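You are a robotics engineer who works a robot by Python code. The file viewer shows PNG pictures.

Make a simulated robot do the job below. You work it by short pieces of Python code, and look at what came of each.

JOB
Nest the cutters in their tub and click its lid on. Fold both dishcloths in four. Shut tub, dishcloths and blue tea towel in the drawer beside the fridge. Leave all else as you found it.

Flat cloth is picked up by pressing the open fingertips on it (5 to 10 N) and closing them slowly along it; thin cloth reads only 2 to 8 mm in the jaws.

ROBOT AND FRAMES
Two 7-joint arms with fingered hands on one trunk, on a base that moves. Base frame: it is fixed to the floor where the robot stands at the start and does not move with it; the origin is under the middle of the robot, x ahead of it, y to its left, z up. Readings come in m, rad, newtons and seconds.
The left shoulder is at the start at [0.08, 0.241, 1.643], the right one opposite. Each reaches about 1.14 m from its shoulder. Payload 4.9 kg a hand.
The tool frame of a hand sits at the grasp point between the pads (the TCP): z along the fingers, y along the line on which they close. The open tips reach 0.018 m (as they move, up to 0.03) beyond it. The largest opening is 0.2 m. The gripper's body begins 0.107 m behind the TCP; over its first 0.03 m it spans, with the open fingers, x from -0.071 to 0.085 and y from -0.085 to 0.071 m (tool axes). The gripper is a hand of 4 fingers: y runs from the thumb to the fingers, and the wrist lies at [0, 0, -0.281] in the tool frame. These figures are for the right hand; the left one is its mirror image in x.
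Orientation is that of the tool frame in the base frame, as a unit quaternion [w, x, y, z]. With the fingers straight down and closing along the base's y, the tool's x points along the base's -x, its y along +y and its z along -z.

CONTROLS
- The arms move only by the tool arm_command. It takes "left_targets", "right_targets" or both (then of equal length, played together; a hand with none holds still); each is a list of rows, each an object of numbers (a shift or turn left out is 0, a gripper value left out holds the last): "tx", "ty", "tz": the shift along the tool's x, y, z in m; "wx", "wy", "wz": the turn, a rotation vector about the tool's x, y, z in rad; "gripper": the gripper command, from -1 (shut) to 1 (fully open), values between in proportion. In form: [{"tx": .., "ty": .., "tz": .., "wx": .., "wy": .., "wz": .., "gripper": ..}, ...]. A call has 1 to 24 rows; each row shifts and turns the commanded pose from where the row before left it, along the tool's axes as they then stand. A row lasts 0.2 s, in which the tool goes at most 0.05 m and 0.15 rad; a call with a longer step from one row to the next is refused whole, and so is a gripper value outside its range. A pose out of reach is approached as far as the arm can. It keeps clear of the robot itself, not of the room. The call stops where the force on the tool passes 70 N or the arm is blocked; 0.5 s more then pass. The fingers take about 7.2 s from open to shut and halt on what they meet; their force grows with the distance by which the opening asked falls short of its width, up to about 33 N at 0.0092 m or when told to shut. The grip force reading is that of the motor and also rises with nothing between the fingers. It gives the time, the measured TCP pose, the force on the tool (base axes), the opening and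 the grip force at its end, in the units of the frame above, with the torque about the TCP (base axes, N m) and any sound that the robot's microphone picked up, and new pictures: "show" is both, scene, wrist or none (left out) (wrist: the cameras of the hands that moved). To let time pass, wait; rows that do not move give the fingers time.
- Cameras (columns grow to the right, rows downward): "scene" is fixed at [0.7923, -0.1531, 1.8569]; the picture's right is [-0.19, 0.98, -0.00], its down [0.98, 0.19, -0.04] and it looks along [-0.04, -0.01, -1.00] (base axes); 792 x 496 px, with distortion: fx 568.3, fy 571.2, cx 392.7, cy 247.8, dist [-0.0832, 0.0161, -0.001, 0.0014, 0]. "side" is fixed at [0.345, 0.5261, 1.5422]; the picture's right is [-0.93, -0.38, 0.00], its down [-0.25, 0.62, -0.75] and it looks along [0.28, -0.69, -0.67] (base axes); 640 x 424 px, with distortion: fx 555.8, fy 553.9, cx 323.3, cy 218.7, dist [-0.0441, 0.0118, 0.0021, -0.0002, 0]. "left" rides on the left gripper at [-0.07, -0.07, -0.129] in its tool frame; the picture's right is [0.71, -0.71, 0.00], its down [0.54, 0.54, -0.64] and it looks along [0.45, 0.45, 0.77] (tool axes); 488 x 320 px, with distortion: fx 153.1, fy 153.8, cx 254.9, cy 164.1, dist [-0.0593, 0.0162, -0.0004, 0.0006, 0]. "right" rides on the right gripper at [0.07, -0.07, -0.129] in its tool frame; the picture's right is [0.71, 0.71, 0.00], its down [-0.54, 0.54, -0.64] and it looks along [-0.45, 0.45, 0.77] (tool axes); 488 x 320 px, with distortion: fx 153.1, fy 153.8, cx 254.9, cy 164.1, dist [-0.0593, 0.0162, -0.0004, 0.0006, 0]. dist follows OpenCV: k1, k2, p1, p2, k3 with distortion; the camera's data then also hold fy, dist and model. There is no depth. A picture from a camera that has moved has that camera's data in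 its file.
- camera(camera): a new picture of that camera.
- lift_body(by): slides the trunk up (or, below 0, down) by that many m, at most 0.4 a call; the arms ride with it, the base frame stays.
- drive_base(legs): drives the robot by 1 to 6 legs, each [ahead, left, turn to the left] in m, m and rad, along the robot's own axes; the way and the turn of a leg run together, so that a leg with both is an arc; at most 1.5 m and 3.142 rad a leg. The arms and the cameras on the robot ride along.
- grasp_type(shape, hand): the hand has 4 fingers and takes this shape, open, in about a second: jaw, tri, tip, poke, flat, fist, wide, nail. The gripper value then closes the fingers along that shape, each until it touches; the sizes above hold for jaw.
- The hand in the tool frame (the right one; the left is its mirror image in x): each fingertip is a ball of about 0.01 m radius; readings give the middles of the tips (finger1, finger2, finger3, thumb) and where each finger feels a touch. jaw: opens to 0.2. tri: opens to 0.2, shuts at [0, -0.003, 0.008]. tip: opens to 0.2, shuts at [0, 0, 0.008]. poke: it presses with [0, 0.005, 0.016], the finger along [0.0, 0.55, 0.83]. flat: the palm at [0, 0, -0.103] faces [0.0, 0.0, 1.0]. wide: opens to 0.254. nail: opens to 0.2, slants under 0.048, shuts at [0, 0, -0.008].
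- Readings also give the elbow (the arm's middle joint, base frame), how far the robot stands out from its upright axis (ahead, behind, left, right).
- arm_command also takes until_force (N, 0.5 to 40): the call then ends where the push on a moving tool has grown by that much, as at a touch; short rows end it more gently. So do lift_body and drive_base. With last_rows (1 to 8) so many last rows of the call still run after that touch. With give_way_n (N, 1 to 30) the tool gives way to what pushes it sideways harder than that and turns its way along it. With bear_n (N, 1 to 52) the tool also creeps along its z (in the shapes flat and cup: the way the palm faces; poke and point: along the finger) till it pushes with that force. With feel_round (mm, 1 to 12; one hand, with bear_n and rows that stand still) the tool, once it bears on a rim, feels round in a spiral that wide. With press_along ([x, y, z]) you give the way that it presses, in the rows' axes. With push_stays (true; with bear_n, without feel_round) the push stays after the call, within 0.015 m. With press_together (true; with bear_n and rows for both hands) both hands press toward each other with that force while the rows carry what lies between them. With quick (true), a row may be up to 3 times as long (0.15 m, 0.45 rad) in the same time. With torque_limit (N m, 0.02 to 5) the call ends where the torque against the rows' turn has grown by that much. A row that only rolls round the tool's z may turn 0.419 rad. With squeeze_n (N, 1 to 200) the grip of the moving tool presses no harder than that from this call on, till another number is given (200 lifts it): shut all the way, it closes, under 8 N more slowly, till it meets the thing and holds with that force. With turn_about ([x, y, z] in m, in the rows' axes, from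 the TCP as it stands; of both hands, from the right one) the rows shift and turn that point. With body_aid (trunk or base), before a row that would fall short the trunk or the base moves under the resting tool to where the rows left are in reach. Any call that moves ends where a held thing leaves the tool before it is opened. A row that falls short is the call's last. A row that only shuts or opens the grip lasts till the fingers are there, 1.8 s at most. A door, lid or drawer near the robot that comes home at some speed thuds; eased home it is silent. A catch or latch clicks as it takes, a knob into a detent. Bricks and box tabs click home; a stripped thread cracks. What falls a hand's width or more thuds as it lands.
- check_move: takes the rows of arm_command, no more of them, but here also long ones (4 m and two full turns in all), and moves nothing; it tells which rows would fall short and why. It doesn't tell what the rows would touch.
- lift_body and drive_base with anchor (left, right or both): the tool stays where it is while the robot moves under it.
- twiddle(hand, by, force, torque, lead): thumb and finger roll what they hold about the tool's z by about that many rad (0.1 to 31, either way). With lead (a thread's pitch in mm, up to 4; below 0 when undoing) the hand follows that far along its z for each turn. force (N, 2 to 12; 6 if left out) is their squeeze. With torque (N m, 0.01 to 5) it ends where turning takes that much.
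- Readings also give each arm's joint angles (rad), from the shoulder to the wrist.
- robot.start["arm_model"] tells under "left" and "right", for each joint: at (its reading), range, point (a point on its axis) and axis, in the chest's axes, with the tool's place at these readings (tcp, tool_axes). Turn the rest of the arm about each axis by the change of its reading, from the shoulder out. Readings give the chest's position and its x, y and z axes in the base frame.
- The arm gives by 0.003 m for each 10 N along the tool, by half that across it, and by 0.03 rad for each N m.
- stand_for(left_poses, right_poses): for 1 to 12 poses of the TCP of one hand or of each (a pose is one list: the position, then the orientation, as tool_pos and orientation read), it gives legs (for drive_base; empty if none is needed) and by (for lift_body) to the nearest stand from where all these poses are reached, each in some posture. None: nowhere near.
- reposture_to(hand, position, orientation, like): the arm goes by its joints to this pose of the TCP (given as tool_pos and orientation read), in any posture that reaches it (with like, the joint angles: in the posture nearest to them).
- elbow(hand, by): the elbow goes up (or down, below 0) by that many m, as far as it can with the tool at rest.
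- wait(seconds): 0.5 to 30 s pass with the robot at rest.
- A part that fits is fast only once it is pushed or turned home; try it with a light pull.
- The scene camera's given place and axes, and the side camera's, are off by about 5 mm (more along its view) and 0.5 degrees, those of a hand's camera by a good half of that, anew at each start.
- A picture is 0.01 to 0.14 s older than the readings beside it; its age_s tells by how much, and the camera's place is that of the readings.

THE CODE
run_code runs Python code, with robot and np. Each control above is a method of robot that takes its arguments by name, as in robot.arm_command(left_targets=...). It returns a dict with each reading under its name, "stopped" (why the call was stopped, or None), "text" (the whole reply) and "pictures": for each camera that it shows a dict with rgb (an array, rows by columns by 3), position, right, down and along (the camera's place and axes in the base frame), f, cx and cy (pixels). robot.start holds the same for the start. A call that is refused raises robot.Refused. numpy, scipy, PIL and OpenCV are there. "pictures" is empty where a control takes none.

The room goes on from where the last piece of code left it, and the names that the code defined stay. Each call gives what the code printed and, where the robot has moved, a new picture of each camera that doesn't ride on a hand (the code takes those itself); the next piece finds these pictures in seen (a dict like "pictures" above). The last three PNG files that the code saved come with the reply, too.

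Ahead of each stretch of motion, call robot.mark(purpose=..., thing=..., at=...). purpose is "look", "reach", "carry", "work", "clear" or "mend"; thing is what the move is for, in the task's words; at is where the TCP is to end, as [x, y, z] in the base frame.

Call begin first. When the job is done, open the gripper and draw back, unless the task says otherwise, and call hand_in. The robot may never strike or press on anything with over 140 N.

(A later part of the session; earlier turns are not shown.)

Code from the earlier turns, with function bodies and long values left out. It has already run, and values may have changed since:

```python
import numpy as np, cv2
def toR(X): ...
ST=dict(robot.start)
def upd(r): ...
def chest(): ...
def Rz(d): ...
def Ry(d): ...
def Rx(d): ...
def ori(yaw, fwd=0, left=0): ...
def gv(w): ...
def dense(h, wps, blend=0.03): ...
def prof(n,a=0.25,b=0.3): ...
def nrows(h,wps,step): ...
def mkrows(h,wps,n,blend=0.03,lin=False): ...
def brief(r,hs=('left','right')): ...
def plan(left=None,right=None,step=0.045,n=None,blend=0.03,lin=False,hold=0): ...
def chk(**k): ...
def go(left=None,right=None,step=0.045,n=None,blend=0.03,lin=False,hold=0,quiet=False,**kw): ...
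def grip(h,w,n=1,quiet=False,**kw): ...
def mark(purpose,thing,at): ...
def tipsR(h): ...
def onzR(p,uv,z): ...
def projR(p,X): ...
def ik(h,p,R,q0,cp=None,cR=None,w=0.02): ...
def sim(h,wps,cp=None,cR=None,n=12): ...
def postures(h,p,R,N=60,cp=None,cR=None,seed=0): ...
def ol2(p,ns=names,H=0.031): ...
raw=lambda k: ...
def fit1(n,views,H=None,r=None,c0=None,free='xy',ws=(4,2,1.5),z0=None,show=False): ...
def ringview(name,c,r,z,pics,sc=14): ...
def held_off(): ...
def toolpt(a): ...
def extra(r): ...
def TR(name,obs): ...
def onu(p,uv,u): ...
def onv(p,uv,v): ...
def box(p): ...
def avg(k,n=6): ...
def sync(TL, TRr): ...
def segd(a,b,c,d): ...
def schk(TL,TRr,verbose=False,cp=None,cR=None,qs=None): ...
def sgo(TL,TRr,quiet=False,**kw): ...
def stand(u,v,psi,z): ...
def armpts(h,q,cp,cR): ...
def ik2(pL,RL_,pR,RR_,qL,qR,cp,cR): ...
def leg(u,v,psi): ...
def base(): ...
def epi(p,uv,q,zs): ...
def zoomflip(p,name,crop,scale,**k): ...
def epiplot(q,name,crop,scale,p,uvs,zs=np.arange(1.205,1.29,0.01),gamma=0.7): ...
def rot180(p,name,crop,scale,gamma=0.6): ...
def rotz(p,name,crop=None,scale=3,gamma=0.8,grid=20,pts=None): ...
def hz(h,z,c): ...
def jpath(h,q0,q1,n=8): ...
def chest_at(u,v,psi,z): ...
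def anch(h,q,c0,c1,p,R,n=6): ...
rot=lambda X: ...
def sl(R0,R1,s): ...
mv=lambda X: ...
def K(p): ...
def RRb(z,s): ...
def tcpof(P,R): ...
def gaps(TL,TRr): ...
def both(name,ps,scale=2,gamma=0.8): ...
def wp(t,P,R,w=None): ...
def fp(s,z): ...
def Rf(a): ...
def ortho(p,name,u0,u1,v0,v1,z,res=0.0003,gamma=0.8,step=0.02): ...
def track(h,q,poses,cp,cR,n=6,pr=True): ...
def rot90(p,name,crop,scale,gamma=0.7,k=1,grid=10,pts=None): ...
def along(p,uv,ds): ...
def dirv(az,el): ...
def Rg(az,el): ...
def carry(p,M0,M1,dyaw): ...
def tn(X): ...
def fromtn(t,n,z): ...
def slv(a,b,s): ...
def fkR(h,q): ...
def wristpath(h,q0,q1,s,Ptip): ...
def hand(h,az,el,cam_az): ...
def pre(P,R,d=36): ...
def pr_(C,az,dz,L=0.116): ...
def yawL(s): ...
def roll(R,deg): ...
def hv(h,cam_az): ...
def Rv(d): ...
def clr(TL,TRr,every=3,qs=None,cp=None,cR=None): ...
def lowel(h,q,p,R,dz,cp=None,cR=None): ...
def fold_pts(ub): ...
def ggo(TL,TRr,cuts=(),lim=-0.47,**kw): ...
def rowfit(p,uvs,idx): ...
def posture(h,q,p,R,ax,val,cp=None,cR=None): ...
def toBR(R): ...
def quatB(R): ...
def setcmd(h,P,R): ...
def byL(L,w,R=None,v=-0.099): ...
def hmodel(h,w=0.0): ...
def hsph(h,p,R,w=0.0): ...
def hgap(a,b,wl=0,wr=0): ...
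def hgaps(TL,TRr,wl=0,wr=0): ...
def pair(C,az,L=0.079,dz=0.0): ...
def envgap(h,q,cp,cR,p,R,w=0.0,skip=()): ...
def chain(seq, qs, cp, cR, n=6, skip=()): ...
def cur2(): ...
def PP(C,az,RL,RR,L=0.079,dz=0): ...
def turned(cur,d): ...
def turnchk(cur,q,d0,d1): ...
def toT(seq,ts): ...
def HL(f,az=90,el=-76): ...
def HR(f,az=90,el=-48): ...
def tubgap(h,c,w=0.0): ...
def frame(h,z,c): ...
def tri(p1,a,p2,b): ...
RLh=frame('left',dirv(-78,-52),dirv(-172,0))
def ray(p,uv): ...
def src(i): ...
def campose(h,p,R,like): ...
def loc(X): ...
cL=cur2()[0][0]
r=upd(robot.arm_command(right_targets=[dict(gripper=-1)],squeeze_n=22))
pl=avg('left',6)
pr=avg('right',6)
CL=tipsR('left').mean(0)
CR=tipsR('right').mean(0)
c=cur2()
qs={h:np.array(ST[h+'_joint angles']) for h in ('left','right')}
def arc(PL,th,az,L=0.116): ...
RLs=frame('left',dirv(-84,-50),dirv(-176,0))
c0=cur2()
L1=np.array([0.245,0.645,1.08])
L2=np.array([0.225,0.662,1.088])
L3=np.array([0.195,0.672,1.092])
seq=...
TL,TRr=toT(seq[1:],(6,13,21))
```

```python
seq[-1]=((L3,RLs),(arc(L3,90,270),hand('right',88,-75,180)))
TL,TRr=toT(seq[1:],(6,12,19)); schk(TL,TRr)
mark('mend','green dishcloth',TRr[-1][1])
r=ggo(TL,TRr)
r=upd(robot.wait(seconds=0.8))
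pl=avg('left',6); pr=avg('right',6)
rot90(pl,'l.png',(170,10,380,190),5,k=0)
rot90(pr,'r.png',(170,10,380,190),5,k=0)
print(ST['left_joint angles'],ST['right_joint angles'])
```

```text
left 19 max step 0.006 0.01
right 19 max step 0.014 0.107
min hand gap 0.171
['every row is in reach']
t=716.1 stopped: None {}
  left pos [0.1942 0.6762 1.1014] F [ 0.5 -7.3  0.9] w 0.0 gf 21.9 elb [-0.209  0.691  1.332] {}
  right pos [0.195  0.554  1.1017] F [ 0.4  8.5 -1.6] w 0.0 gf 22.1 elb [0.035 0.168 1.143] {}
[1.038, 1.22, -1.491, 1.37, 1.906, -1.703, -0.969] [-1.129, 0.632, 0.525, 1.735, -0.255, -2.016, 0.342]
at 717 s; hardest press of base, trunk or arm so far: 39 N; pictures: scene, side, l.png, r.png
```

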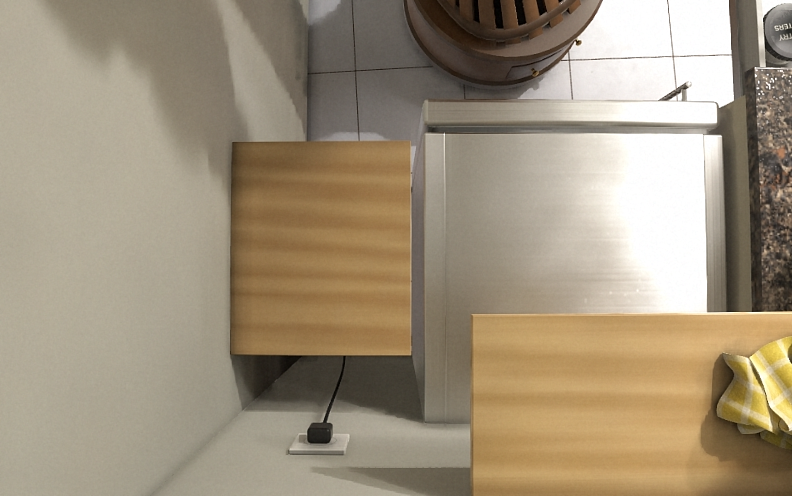

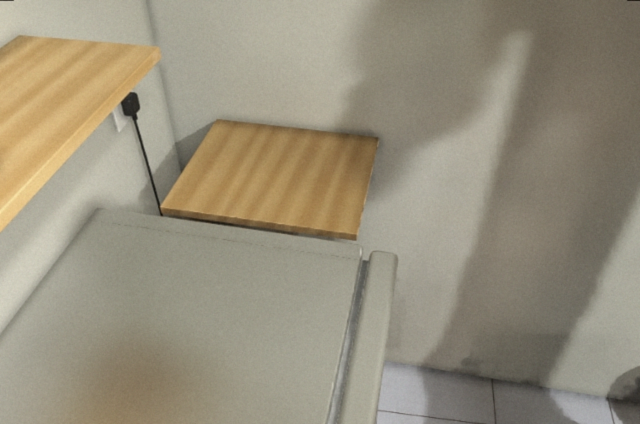

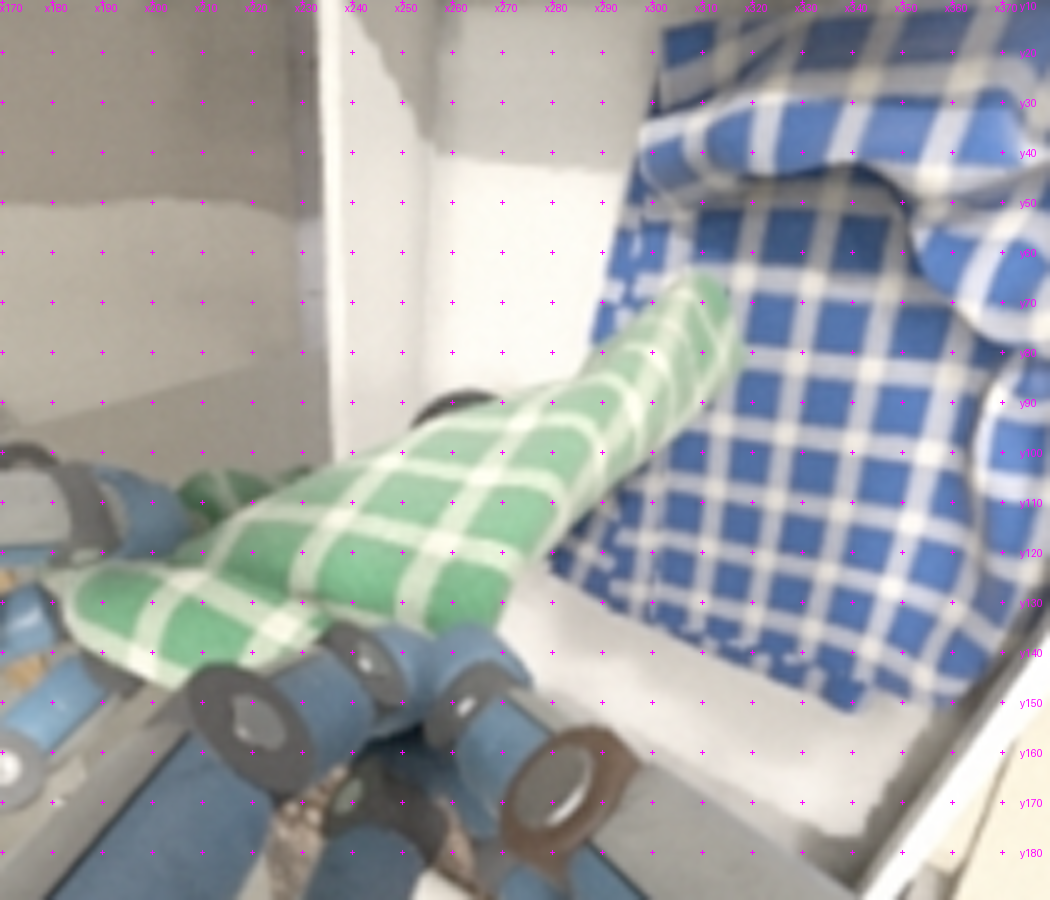

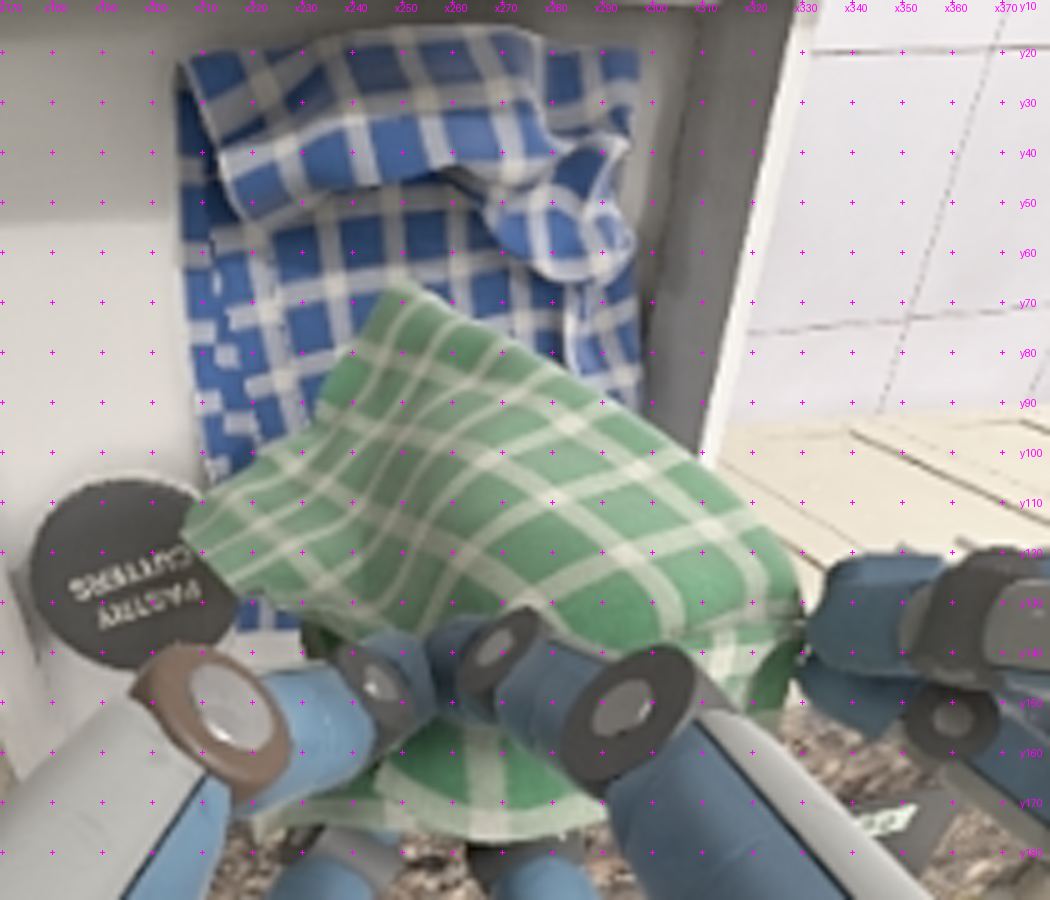

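```python
c=cur2()
r=ggo([wp(2,c[0][0]+[0,-0.0035,0],c[0][1])],[wp(2,c[1][0]+[0,0.0035,0],c[1][1])])
pl=avg('left',8); pr=avg('right',8)
rot90(pl,'l.png',(180,50,330,160),7,k=0)
rot90(pr,'r.png',(190,55,340,185),7,k=0,gamma=0.55)
print(toR(pl['position']),toR(pr['position']))
```

```text
t=718.2 stopped: None {}
  left pos [0.1942 0.675  1.1012] F [ 2.6 -3.4 -1. ] w 0.0 gf 21.8 elb [-0.21   0.691  1.331] {}
  right pos [0.1949 0.5563 1.1014] F [-0.5  3.2 -1.1] w 0.0 gf 22.2 elb [0.035 0.169 1.144] {}
[0.0885 0.7489 1.1966] [0.0977 0.5238 1.2238]
at 719 s; hardest press of base, trunk or arm so far: 39 N; pictures: scene, side, l.png, r.png
```

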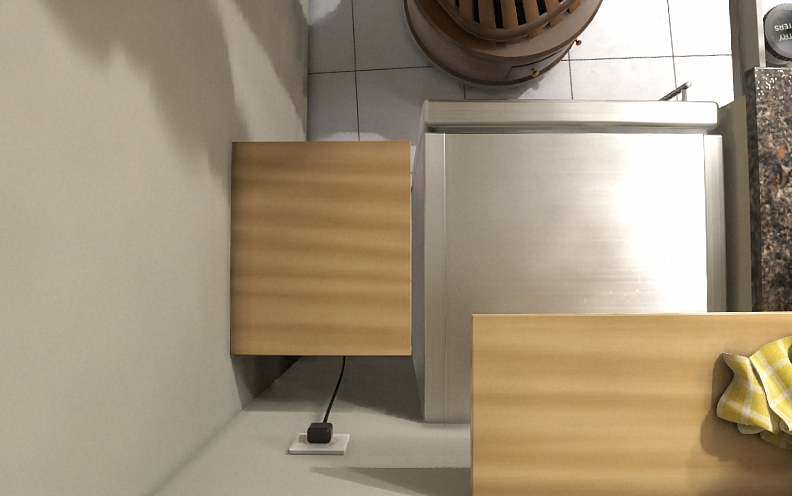

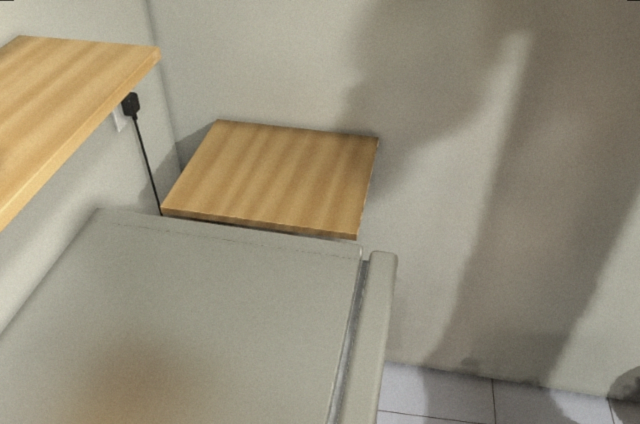

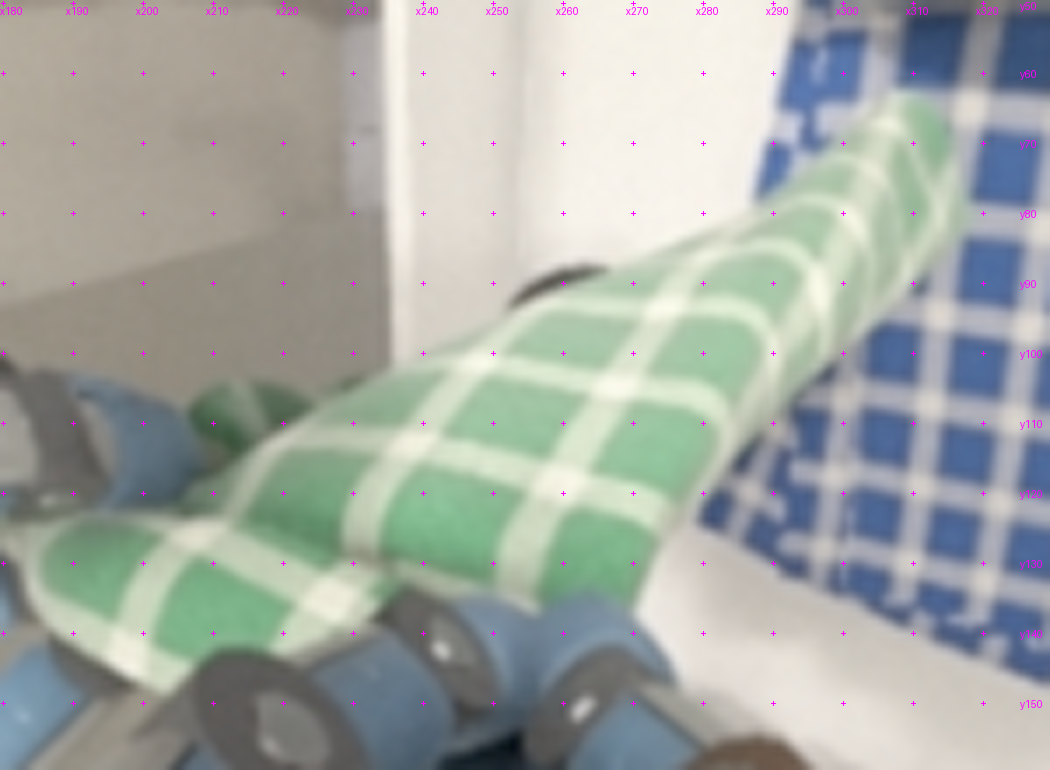

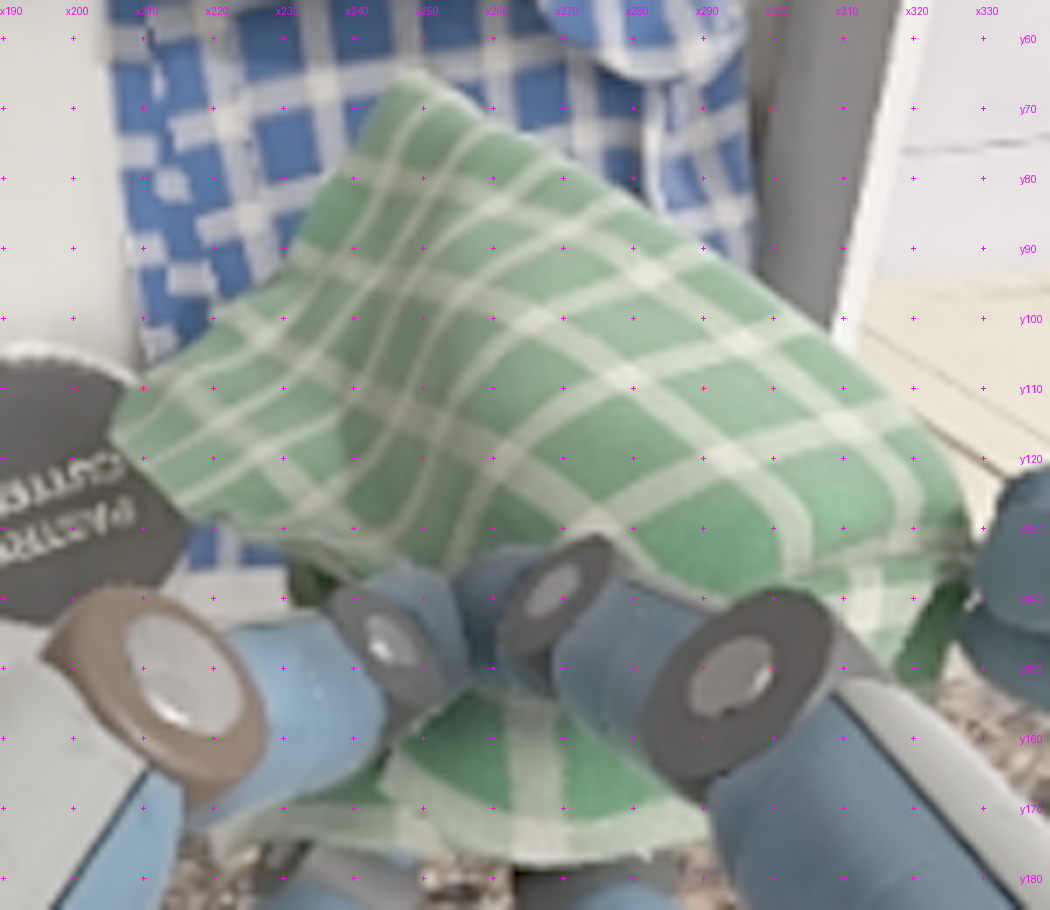

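```python
for n,a,b in (('k6c2',(260,119),(310,113)),('k6c3',(268,105),(297,103)),('k6c4',(275,93.5),(282,93)),('k6c5',(281,85),(271,87)),('k7c2',(237,113),(296,121)),('k7c3',(248,102),(279,108)),('k7c4',(257,93),(266,100)),('bot crease',(309,63),(249,64.5)),('k6c1',(228,135),(313,138)),('k7c1',(207,127),(300,139))):
    print(n,tri(pl,a,pr,b))
print(cur2()[0][0],cur2()[1][0])
for n,uv in (('k6c10',(240,77)),('k7c10',(232,90)),('k8c10',(222,99)),('k9c10',(211,109)),('C',(205.5,117)),('k10c9',(211,122)),('k10c8',(216,126))):
    print(n,[np.round(onzR(pr,uv,z),3).tolist() for z in (0.82,0.84,0.86,0.88)])
```

```text
k6c2 (array([0.1759, 0.6443, 1.0568]), 0.0048)
k6c3 (array([0.1692, 0.6367, 1.032 ]), 0.0021)
k6c4 (array([0.1636, 0.6263, 1.002 ]), 0.0029)
k6c5 (array([0.1599, 0.6181, 0.9751]), 0.001)
k7c2 (array([0.1757, 0.6168, 1.0699]), 0.0)
k7c3 (array([0.1716, 0.6074, 1.0387]), 0.0027)
k7c4 (array([0.169 , 0.5988, 1.0093]), 0.0016)
bot crease (array([0.1414, 0.6083, 0.8656]), 0.0025)
k6c1 (array([0.1884, 0.6283, 1.0957]), 0.0043)
k7c1 (array([0.1813, 0.6048, 1.1066]), 0.0068)
[0.1949 0.6679 1.0928] [0.1949 0.5592 1.0908]
k6c10 [[0.171, 0.596, 0.82], [0.167, 0.593, 0.84], [0.164, 0.589, 0.86], [0.16, 0.586, 0.88]]
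k7c10 [[0.199, 0.575, 0.82], [0.194, 0.572, 0.84], [0.189, 0.57, 0.86], [0.184, 0.567, 0.88]]
k8c10 [[0.218, 0.548, 0.82], [0.212, 0.546, 0.84], [0.206, 0.545, 0.86], [0.2, 0.544, 0.88]]
k9c10 [[0.24, 0.517, 0.82], [0.233, 0.517, 0.84], [0.226, 0.517, 0.86], [0.219, 0.518, 0.88]]
C [[0.26, 0.499, 0.82], [0.252, 0.5, 0.84], [0.244, 0.502, 0.86], [0.236, 0.503, 0.88]]
k10c9 [[0.275, 0.511, 0.82], [0.267, 0.511, 0.84], [0.258, 0.512, 0.86], [0.249, 0.513, 0.88]]
k10c8 [[0.289, 0.522, 0.82], [0.279, 0.522, 0.84], [0.27, 0.522, 0.86], [0.26, 0.522, 0.88]]
at 719 s; hardest press of base, trunk or arm so far: 39 N; pictures: none, as the robot has not moved
```

```python
c=cur2(); C=(c[0][0]+c[1][0])/2
a,b=pair(C+[0,0,0.004],90,0.107,0.030)
r=ggo([wp(6,a,c[0][1])],[wp(6,b,c[1][1])])
r=upd(robot.wait(seconds=1.0))
pl=avg('left',6); pr=avg('right',6)
rot90(pl,'l.png',(180,40,350,160),6,k=0)
rot90(pr,'r.png',(190,45,360,185),6,k=0,gamma=0.55)
```

```text
t=721.0 stopped: None {}
  left pos [0.1934 0.6727 1.1182] F [ 2.1 -0.  -1. ] w 0.0 gf 21.8 elb [-0.213  0.695  1.342] {}
  right pos [0.1951 0.5594 1.0917] F [-0.4 -0.7  0.2] w 0.0 gf 21.7 elb [0.035 0.166 1.141] {}
at 723 s; hardest press of base, trunk or arm so far: 39 N; pictures: scene, side, l.png, r.png
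```

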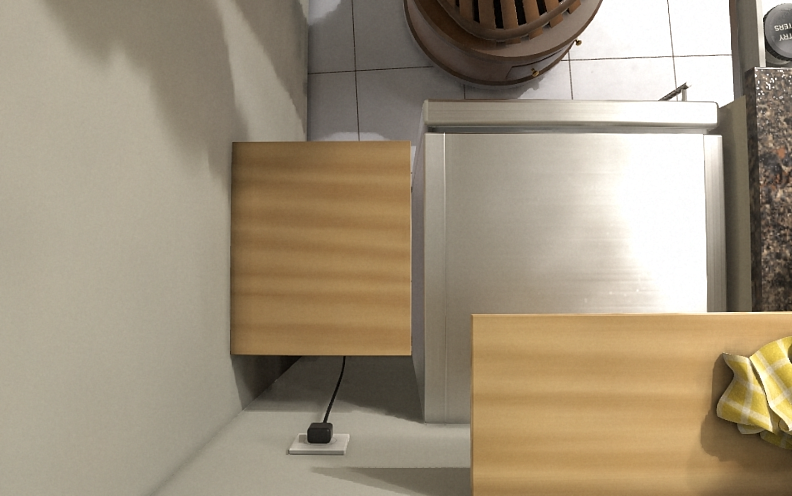

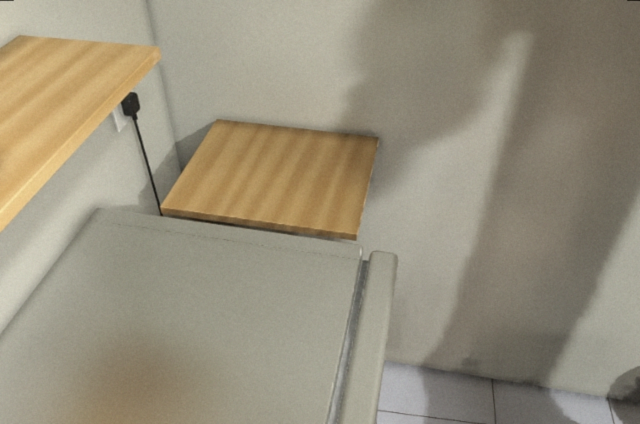

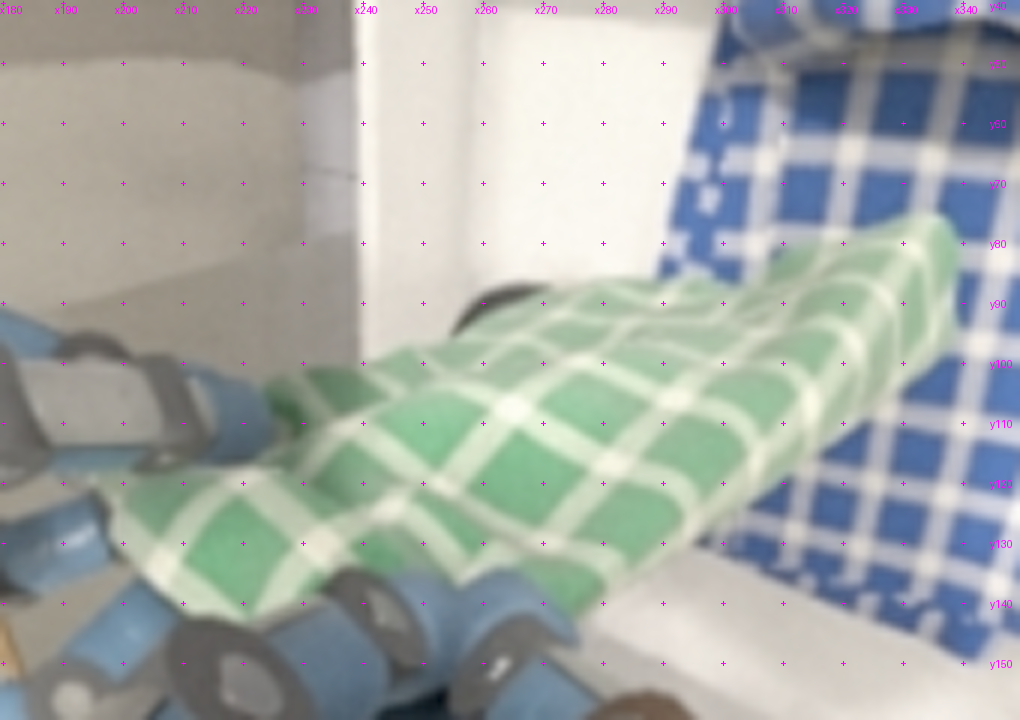

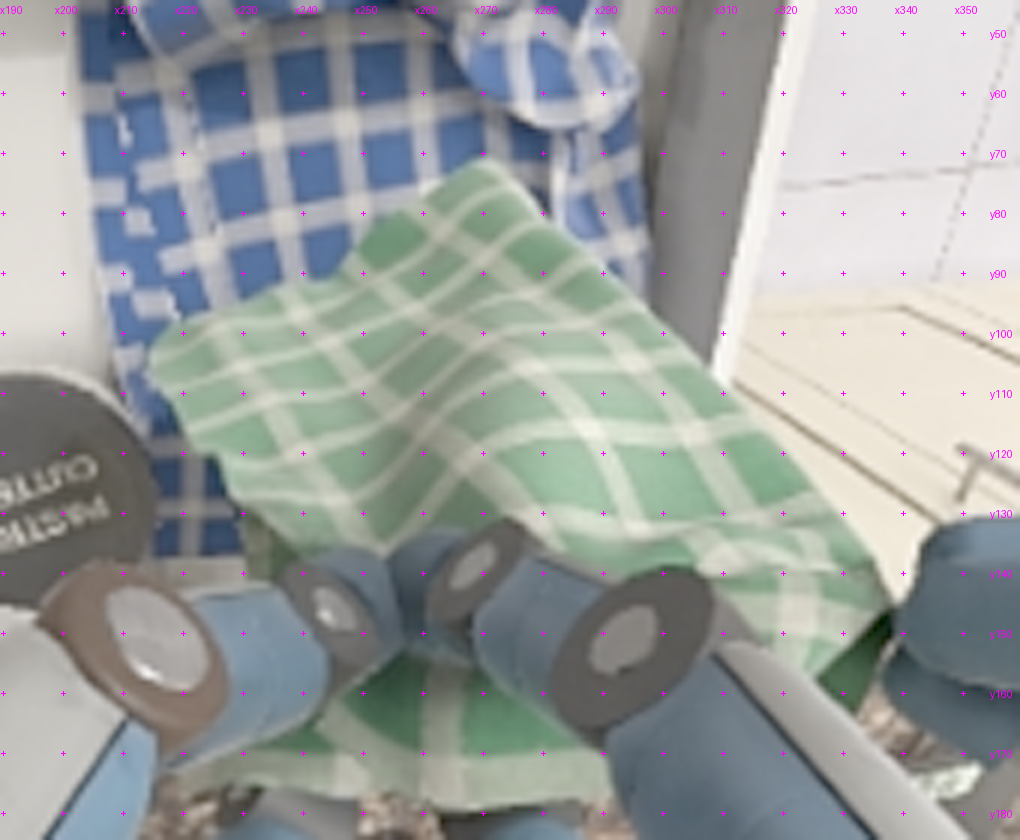

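```python
for n,a,b in (('bot crease',(335,75),(270,71)),('k6c10',(320,78.5),(260,76)),('k7c10',(308,84),(248,88)),('k8c10',(298,86),(237,92)),('k9c10',(286,86),(226,97)),('C',(275,87),(214,104)),('k6c3',(281,117),(305,117)),('k6c4',(292,106),(295,104.5)),('k7c3',(265,107),(289,115))):
    print(n,tri(pl,a,pr,b))
for n,uv in (('k9c10',(226,97)),('C',(214,104)),('k10c8',(220,117)),('k10c6',(228,127)),('outer?',(231,135))):
    print(n,[(np.round(onzR(pr,uv,z),3).tolist(),np.round(projR(pl,onzR(pr,uv,z))).tolist()) for z in (0.82,0.85,0.88,0.92)])
print(cur2()[0][0],cur2()[1][0])
```

```text
bot crease (array([0.1546, 0.6564, 0.8641]), 0.0021)
k6c10 (array([0.1635, 0.6323, 0.8714]), 0.0051)
k7c10 (array([0.1842, 0.6073, 0.8638]), 0.0008)
k8c10 (array([0.1934, 0.5833, 0.8597]), 0.0023)
k9c10 (array([0.1985, 0.5572, 0.8689]), 0.0009)
C (array([0.2078, 0.5297, 0.8736]), 0.0018)
k6c3 (array([0.1857, 0.6491, 1.0352]), 0.0015)
k6c4 (array([0.1787, 0.6477, 1.0048]), 0.0023)
k7c3 (array([0.179 , 0.6221, 1.038 ]), 0.0016)
k9c10 [([0.212, 0.562, 0.82], [296.0, 88.0]), ([0.204, 0.559, 0.85], [290.0, 87.0]), ([0.195, 0.556, 0.88], [283.0, 85.0]), ([0.183, 0.553, 0.92], [273.0, 83.0])]
C [([0.226, 0.53, 0.82], [285.0, 90.0]), ([0.216, 0.53, 0.85], [280.0, 89.0]), ([0.207, 0.53, 0.88], [273.0, 87.0]), ([0.194, 0.529, 0.92], [264.0, 85.0])]
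k10c8 [([0.261, 0.54, 0.82], [286.0, 104.0]), ([0.249, 0.539, 0.85], [281.0, 102.0]), ([0.236, 0.538, 0.88], [275.0, 100.0]), ([0.22, 0.537, 0.92], [265.0, 98.0])]
k10c6 [([0.292, 0.558, 0.82], [289.0, 116.0]), ([0.277, 0.555, 0.85], [284.0, 114.0]), ([0.263, 0.553, 0.88], [278.0, 112.0]), ([0.243, 0.55, 0.92], [269.0, 109.0])]
outer? [([0.318, 0.564, 0.82], [289.0, 125.0]), ([0.301, 0.561, 0.85], [284.0, 123.0]), ([0.285, 0.558, 0.88], [278.0, 121.0]), ([0.262, 0.554, 0.92], [269.0, 117.0])]
[0.1944 0.6659 1.1099] [0.1953 0.5624 1.0812]
at 723 s; hardest press of base, trunk or arm so far: 39 N; pictures: none, as the robot has not moved
```

```python
pl=avg('left',14); pr=avg('right',14)
rot90(pl,'l.png',(185,85,295,150),10,k=0,gamma=0.8,pts=[projR(pl,t) for t in tipsR('right')])
rot90(pr,'r.png',(210,110,350,190),8,k=0,gamma=0.6,pts=[projR(pr,t) for t in tipsR('left')])
```

```text
at 723 s; hardest press of base, trunk or arm so far: 39 N; pictures: l.png, r.png
```

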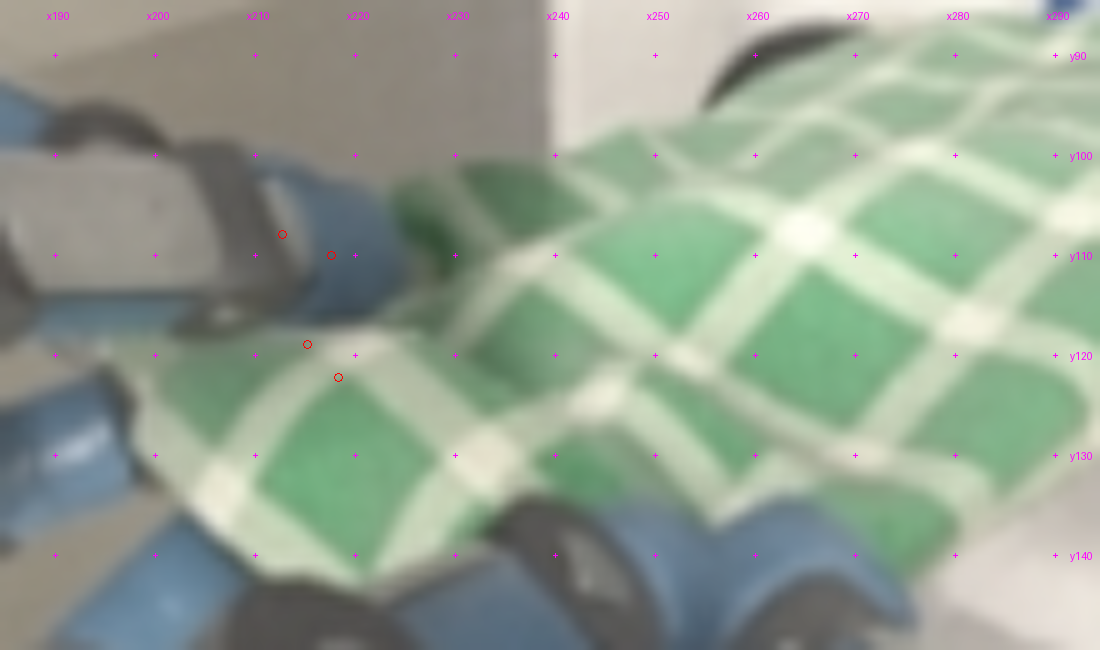

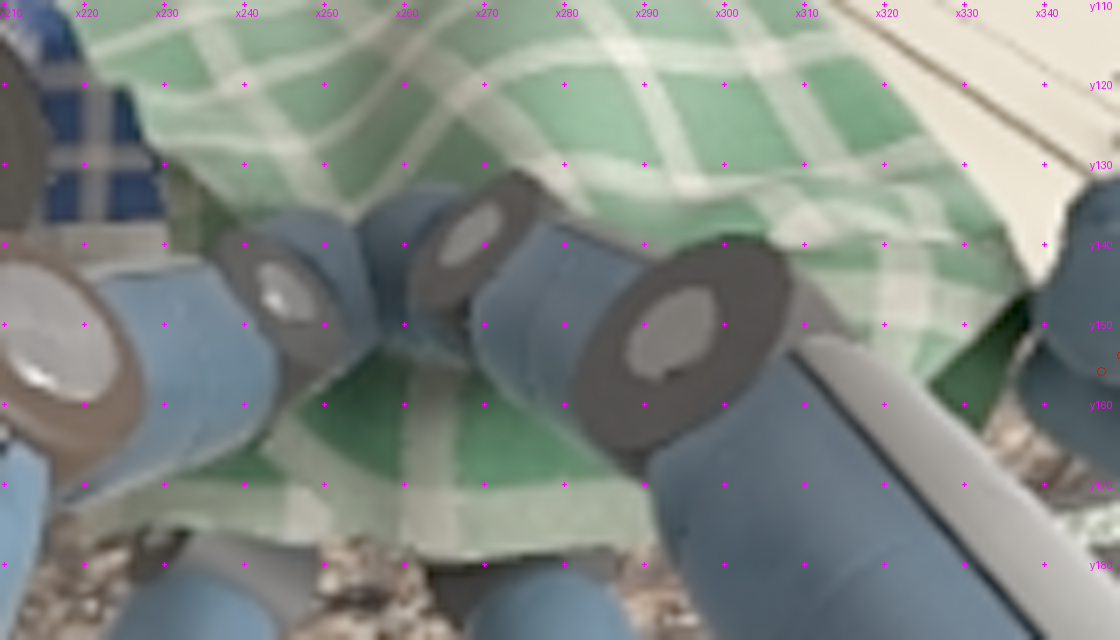

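```python
c=cur2(); d=c[1][0]-c[0][0]; print(np.linalg.norm(d)); d/=np.linalg.norm(d)
mark('mend','green dishcloth',c[1][0]+0.01*d)
r=ggo(None,[wp(2,c[1][0],c[1][1]),wp(8,c[1][0]+0.011*d,c[1][1])],squeeze_n=2)
brief(r); print(tipsR('right'))
pl=avg('left',6); pr=avg('right',6)
rot90(pl,'l.png',(180,40,350,160),6,k=0)
rot90(pr,'r.png',(190,45,360,185),6,k=0,gamma=0.55)
```

```text
0.10737487635514553
t=724.3 stopped: None {}
  right pos [0.1951 0.5496 1.0895] F [-0.8  2.4  0.9] w 0.0 gf 2.6 elb [0.035 0.158 1.134] {}
t=724.3 stopped: None {}
  left pos [0.1938 0.6719 1.1181] F [ 2.3 -2.5 -1.3] w 0.0 gf 21.7 elb [-0.213  0.695  1.341] {}
  right pos [0.1951 0.5496 1.0895] F [-0.8  2.4  0.9] w 0.0 gf 2.6 elb [0.035 0.158 1.134] {}
[[0.1848 0.5609 1.0808]
 [0.206  0.5619 1.0817]
 [0.208  0.5457 1.0759]
 [0.1883 0.5457 1.0781]]
at 725 s; hardest press of base, trunk or arm so far: 39 N; pictures: scene, side, l.png, r.png
```

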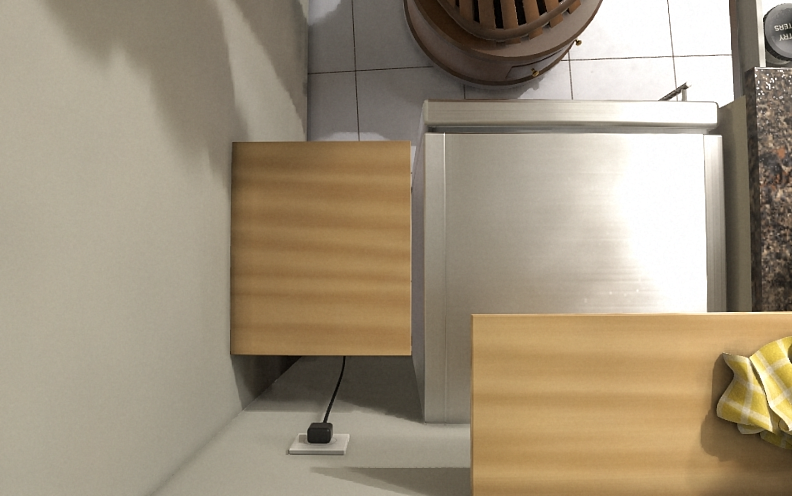

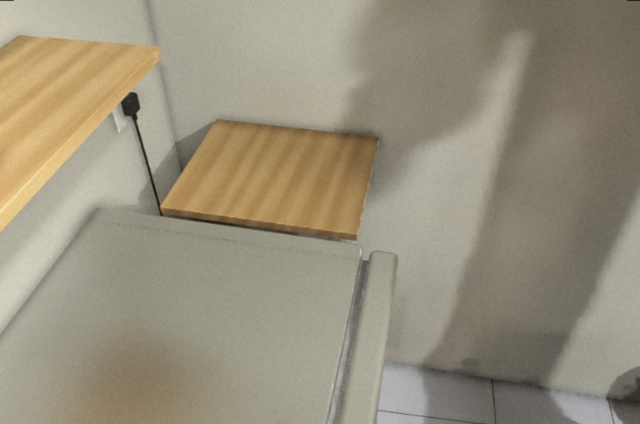

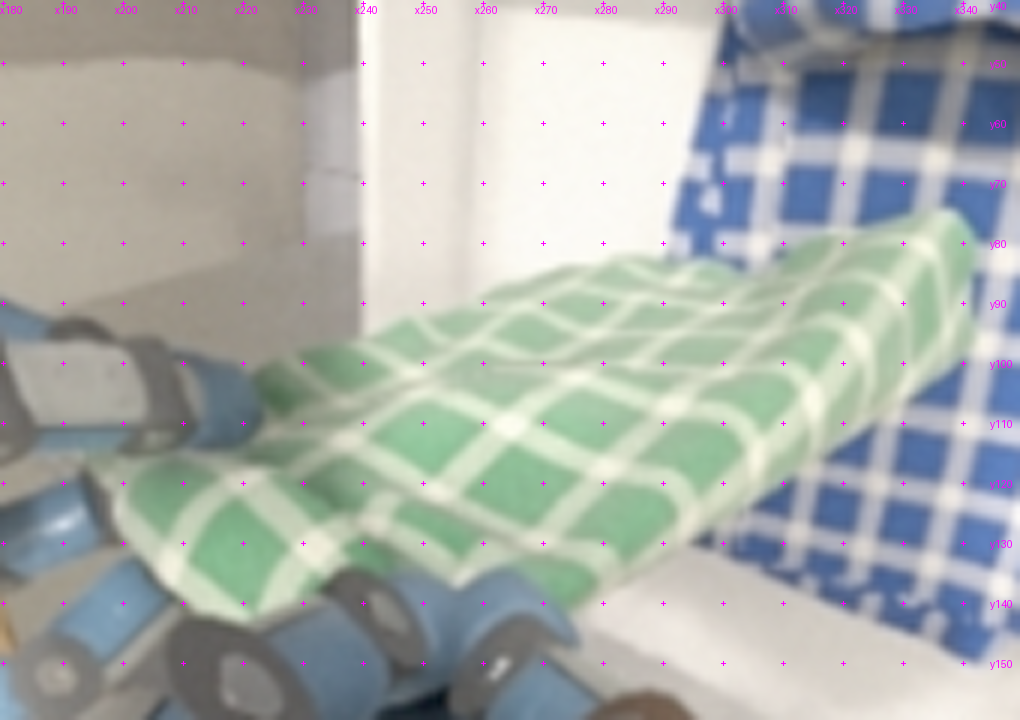

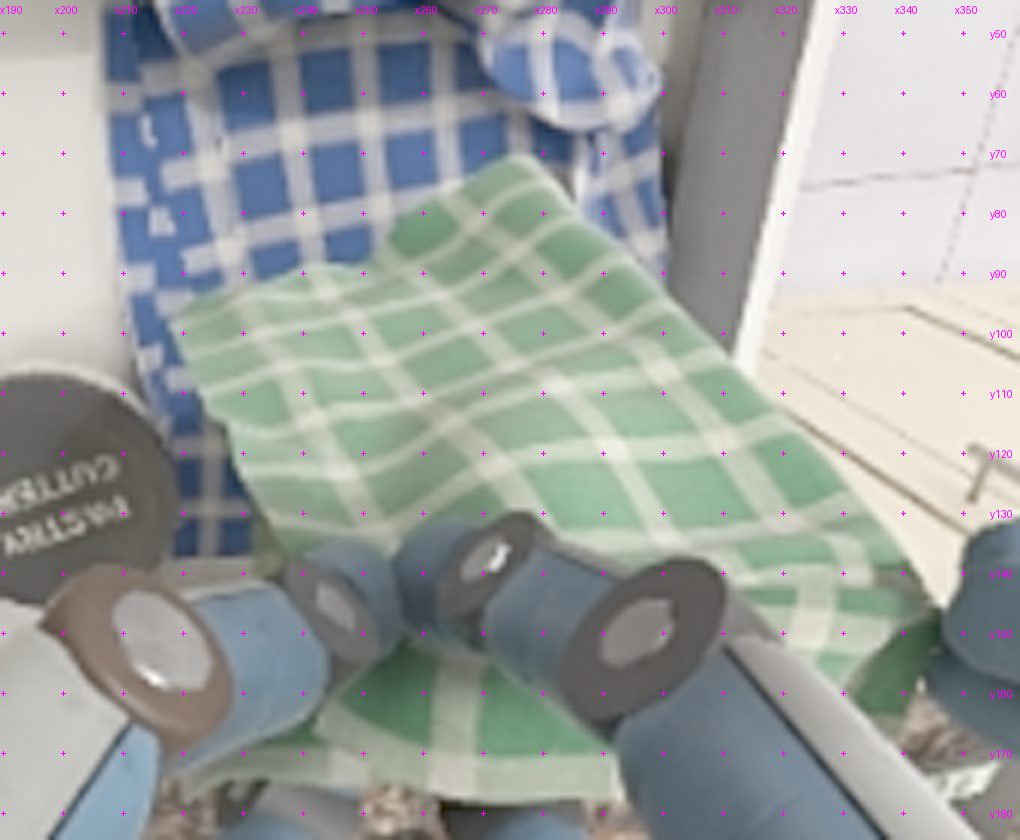

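```python
for n,a,b in (('bot crease',(338,74),(276,70)),('k6c4',(280,117.5),(309,118)),('k7c4',(264.5,110),(291,119)),('k8c4',(250,103),(270,120)),('k7c5',(276.5,102),(283,108)),('k6c5',(291,107),(299,105)),('k8c3',(238,112),(282,135)),('k7c3',(252,121),(298,135)),('k7c2',(242,126),(312,140)),('k7c1',(232,131),(326,146)),
  ('k9c4',(254,99),(248,124)),('k9c5',(259,98),(245,120)),('k9c6',(267,93),(242,113))):
    print(n,tri(pl,a,pr,b))
rot90(pl,'l.png',(215,72,315,135),11,k=0,gamma=1.0)
rot90(pr,'r.png',(210,80,310,145),11,k=0,gamma=0.9)
print(cur2()[0][0],cur2()[1][0])
```

```text
bot crease (array([0.1523, 0.6597, 0.8637]), 0.0015)
k6c4 (array([0.1875, 0.6458, 1.0336]), 0.0018)
k7c4 (array([0.186 , 0.6175, 1.0334]), 0.0017)
k8c4 (array([0.1846, 0.5872, 1.0321]), 0.0019)
k7c5 (array([0.1816, 0.6181, 1.0035]), 0.002)
k6c5 (array([0.1803, 0.6448, 1.0034]), 0.0038)
k8c3 (array([0.1892, 0.5913, 1.0636]), 0.0005)
k7c3 (array([0.1954, 0.6159, 1.0598]), 0.0004)
k7c2 (array([0.1904, 0.6203, 1.0842]), 0.0028)
k7c1 (array([0.1868, 0.6237, 1.1047]), 0.004)
k9c4 (array([0.1984, 0.5645, 0.9974]), 0.0074)
k9c5 (array([0.2   , 0.5636, 0.9809]), 0.0054)
k9c6 (array([0.1969, 0.5638, 0.9566]), 0.0069)
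[0.1945 0.6648 1.1097] [0.1952 0.5525 1.0789]
at 725 s; hardest press of base, trunk or arm so far: 39 N; pictures: l.png, r.png
```

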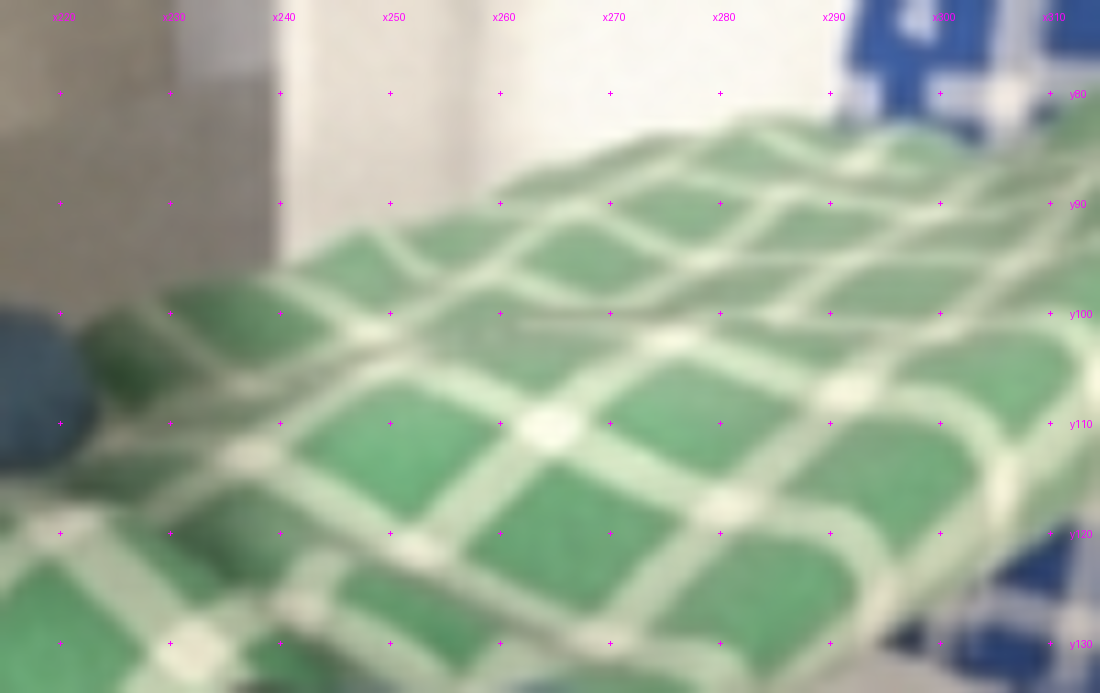

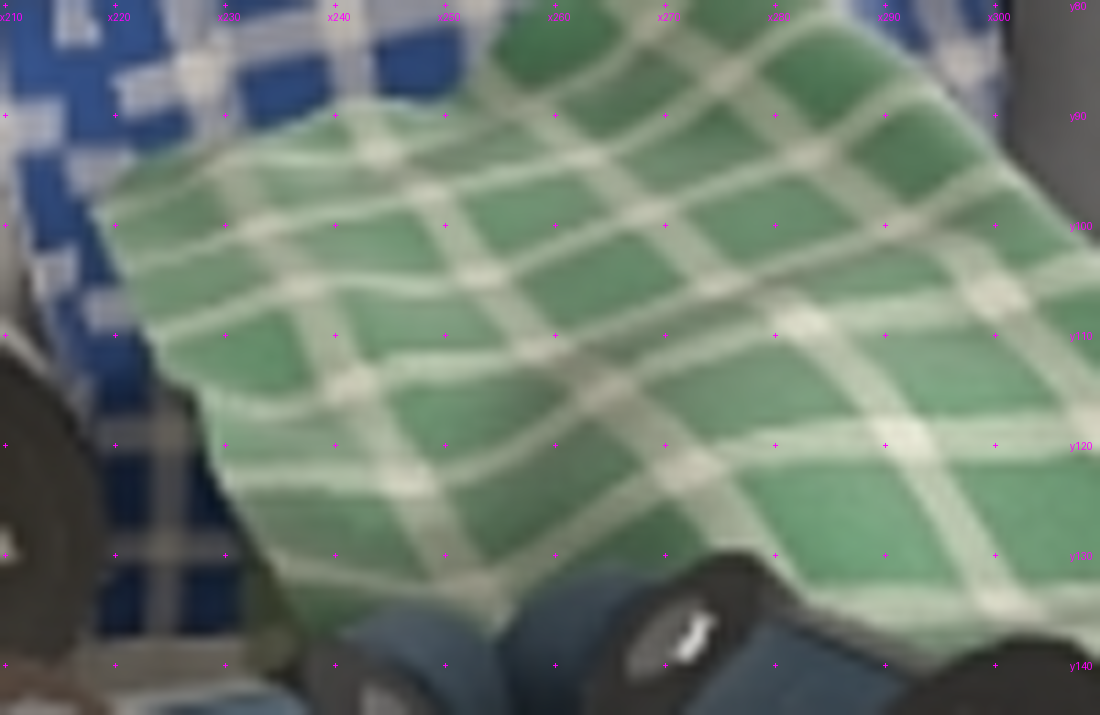

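```python
c=cur2(); d=c[1][0]-c[0][0]; d/=np.linalg.norm(d)
r=ggo(None,[wp(1,c[1][0],c[1][1]),wp(5,c[1][0]+0.0055*d,c[1][1])],squeeze_n=1)
brief(r); print(tipsR('right'))
pl=avg('left',6); pr=avg('right',6)
rot90(pl,'l.png',(180,40,350,160),6,k=0)
rot90(pr,'r.png',(190,45,360,185),6,k=0,gamma=0.55)
c=cur2(); print(np.linalg.norm(c[1][0]-c[0][0]))
```

```text
t=725.9 stopped: None {}
  right pos [0.1949 0.5447 1.0879] F [0.  2.6 0.8] w 0.0 gf 1.3 elb [0.035 0.155 1.131] {}
t=725.9 stopped: None {}
  left pos [0.1937 0.6717 1.118 ] F [ 2.3 -2.5 -1.5] w 0.0 gf 22.7 elb [-0.213  0.695  1.341] {}
  right pos [0.1949 0.5447 1.0879] F [0.  2.6 0.8] w 0.0 gf 1.3 elb [0.035 0.155 1.131] {}
[[0.1854 0.5578 1.0801]
 [0.2065 0.5583 1.0803]
 [0.2077 0.5416 1.0758]
 [0.1885 0.5415 1.0766]]
0.12137073497921626
at 727 s; hardest press of base, trunk or arm so far: 39 N; pictures: scene, side, l.png, r.png
```

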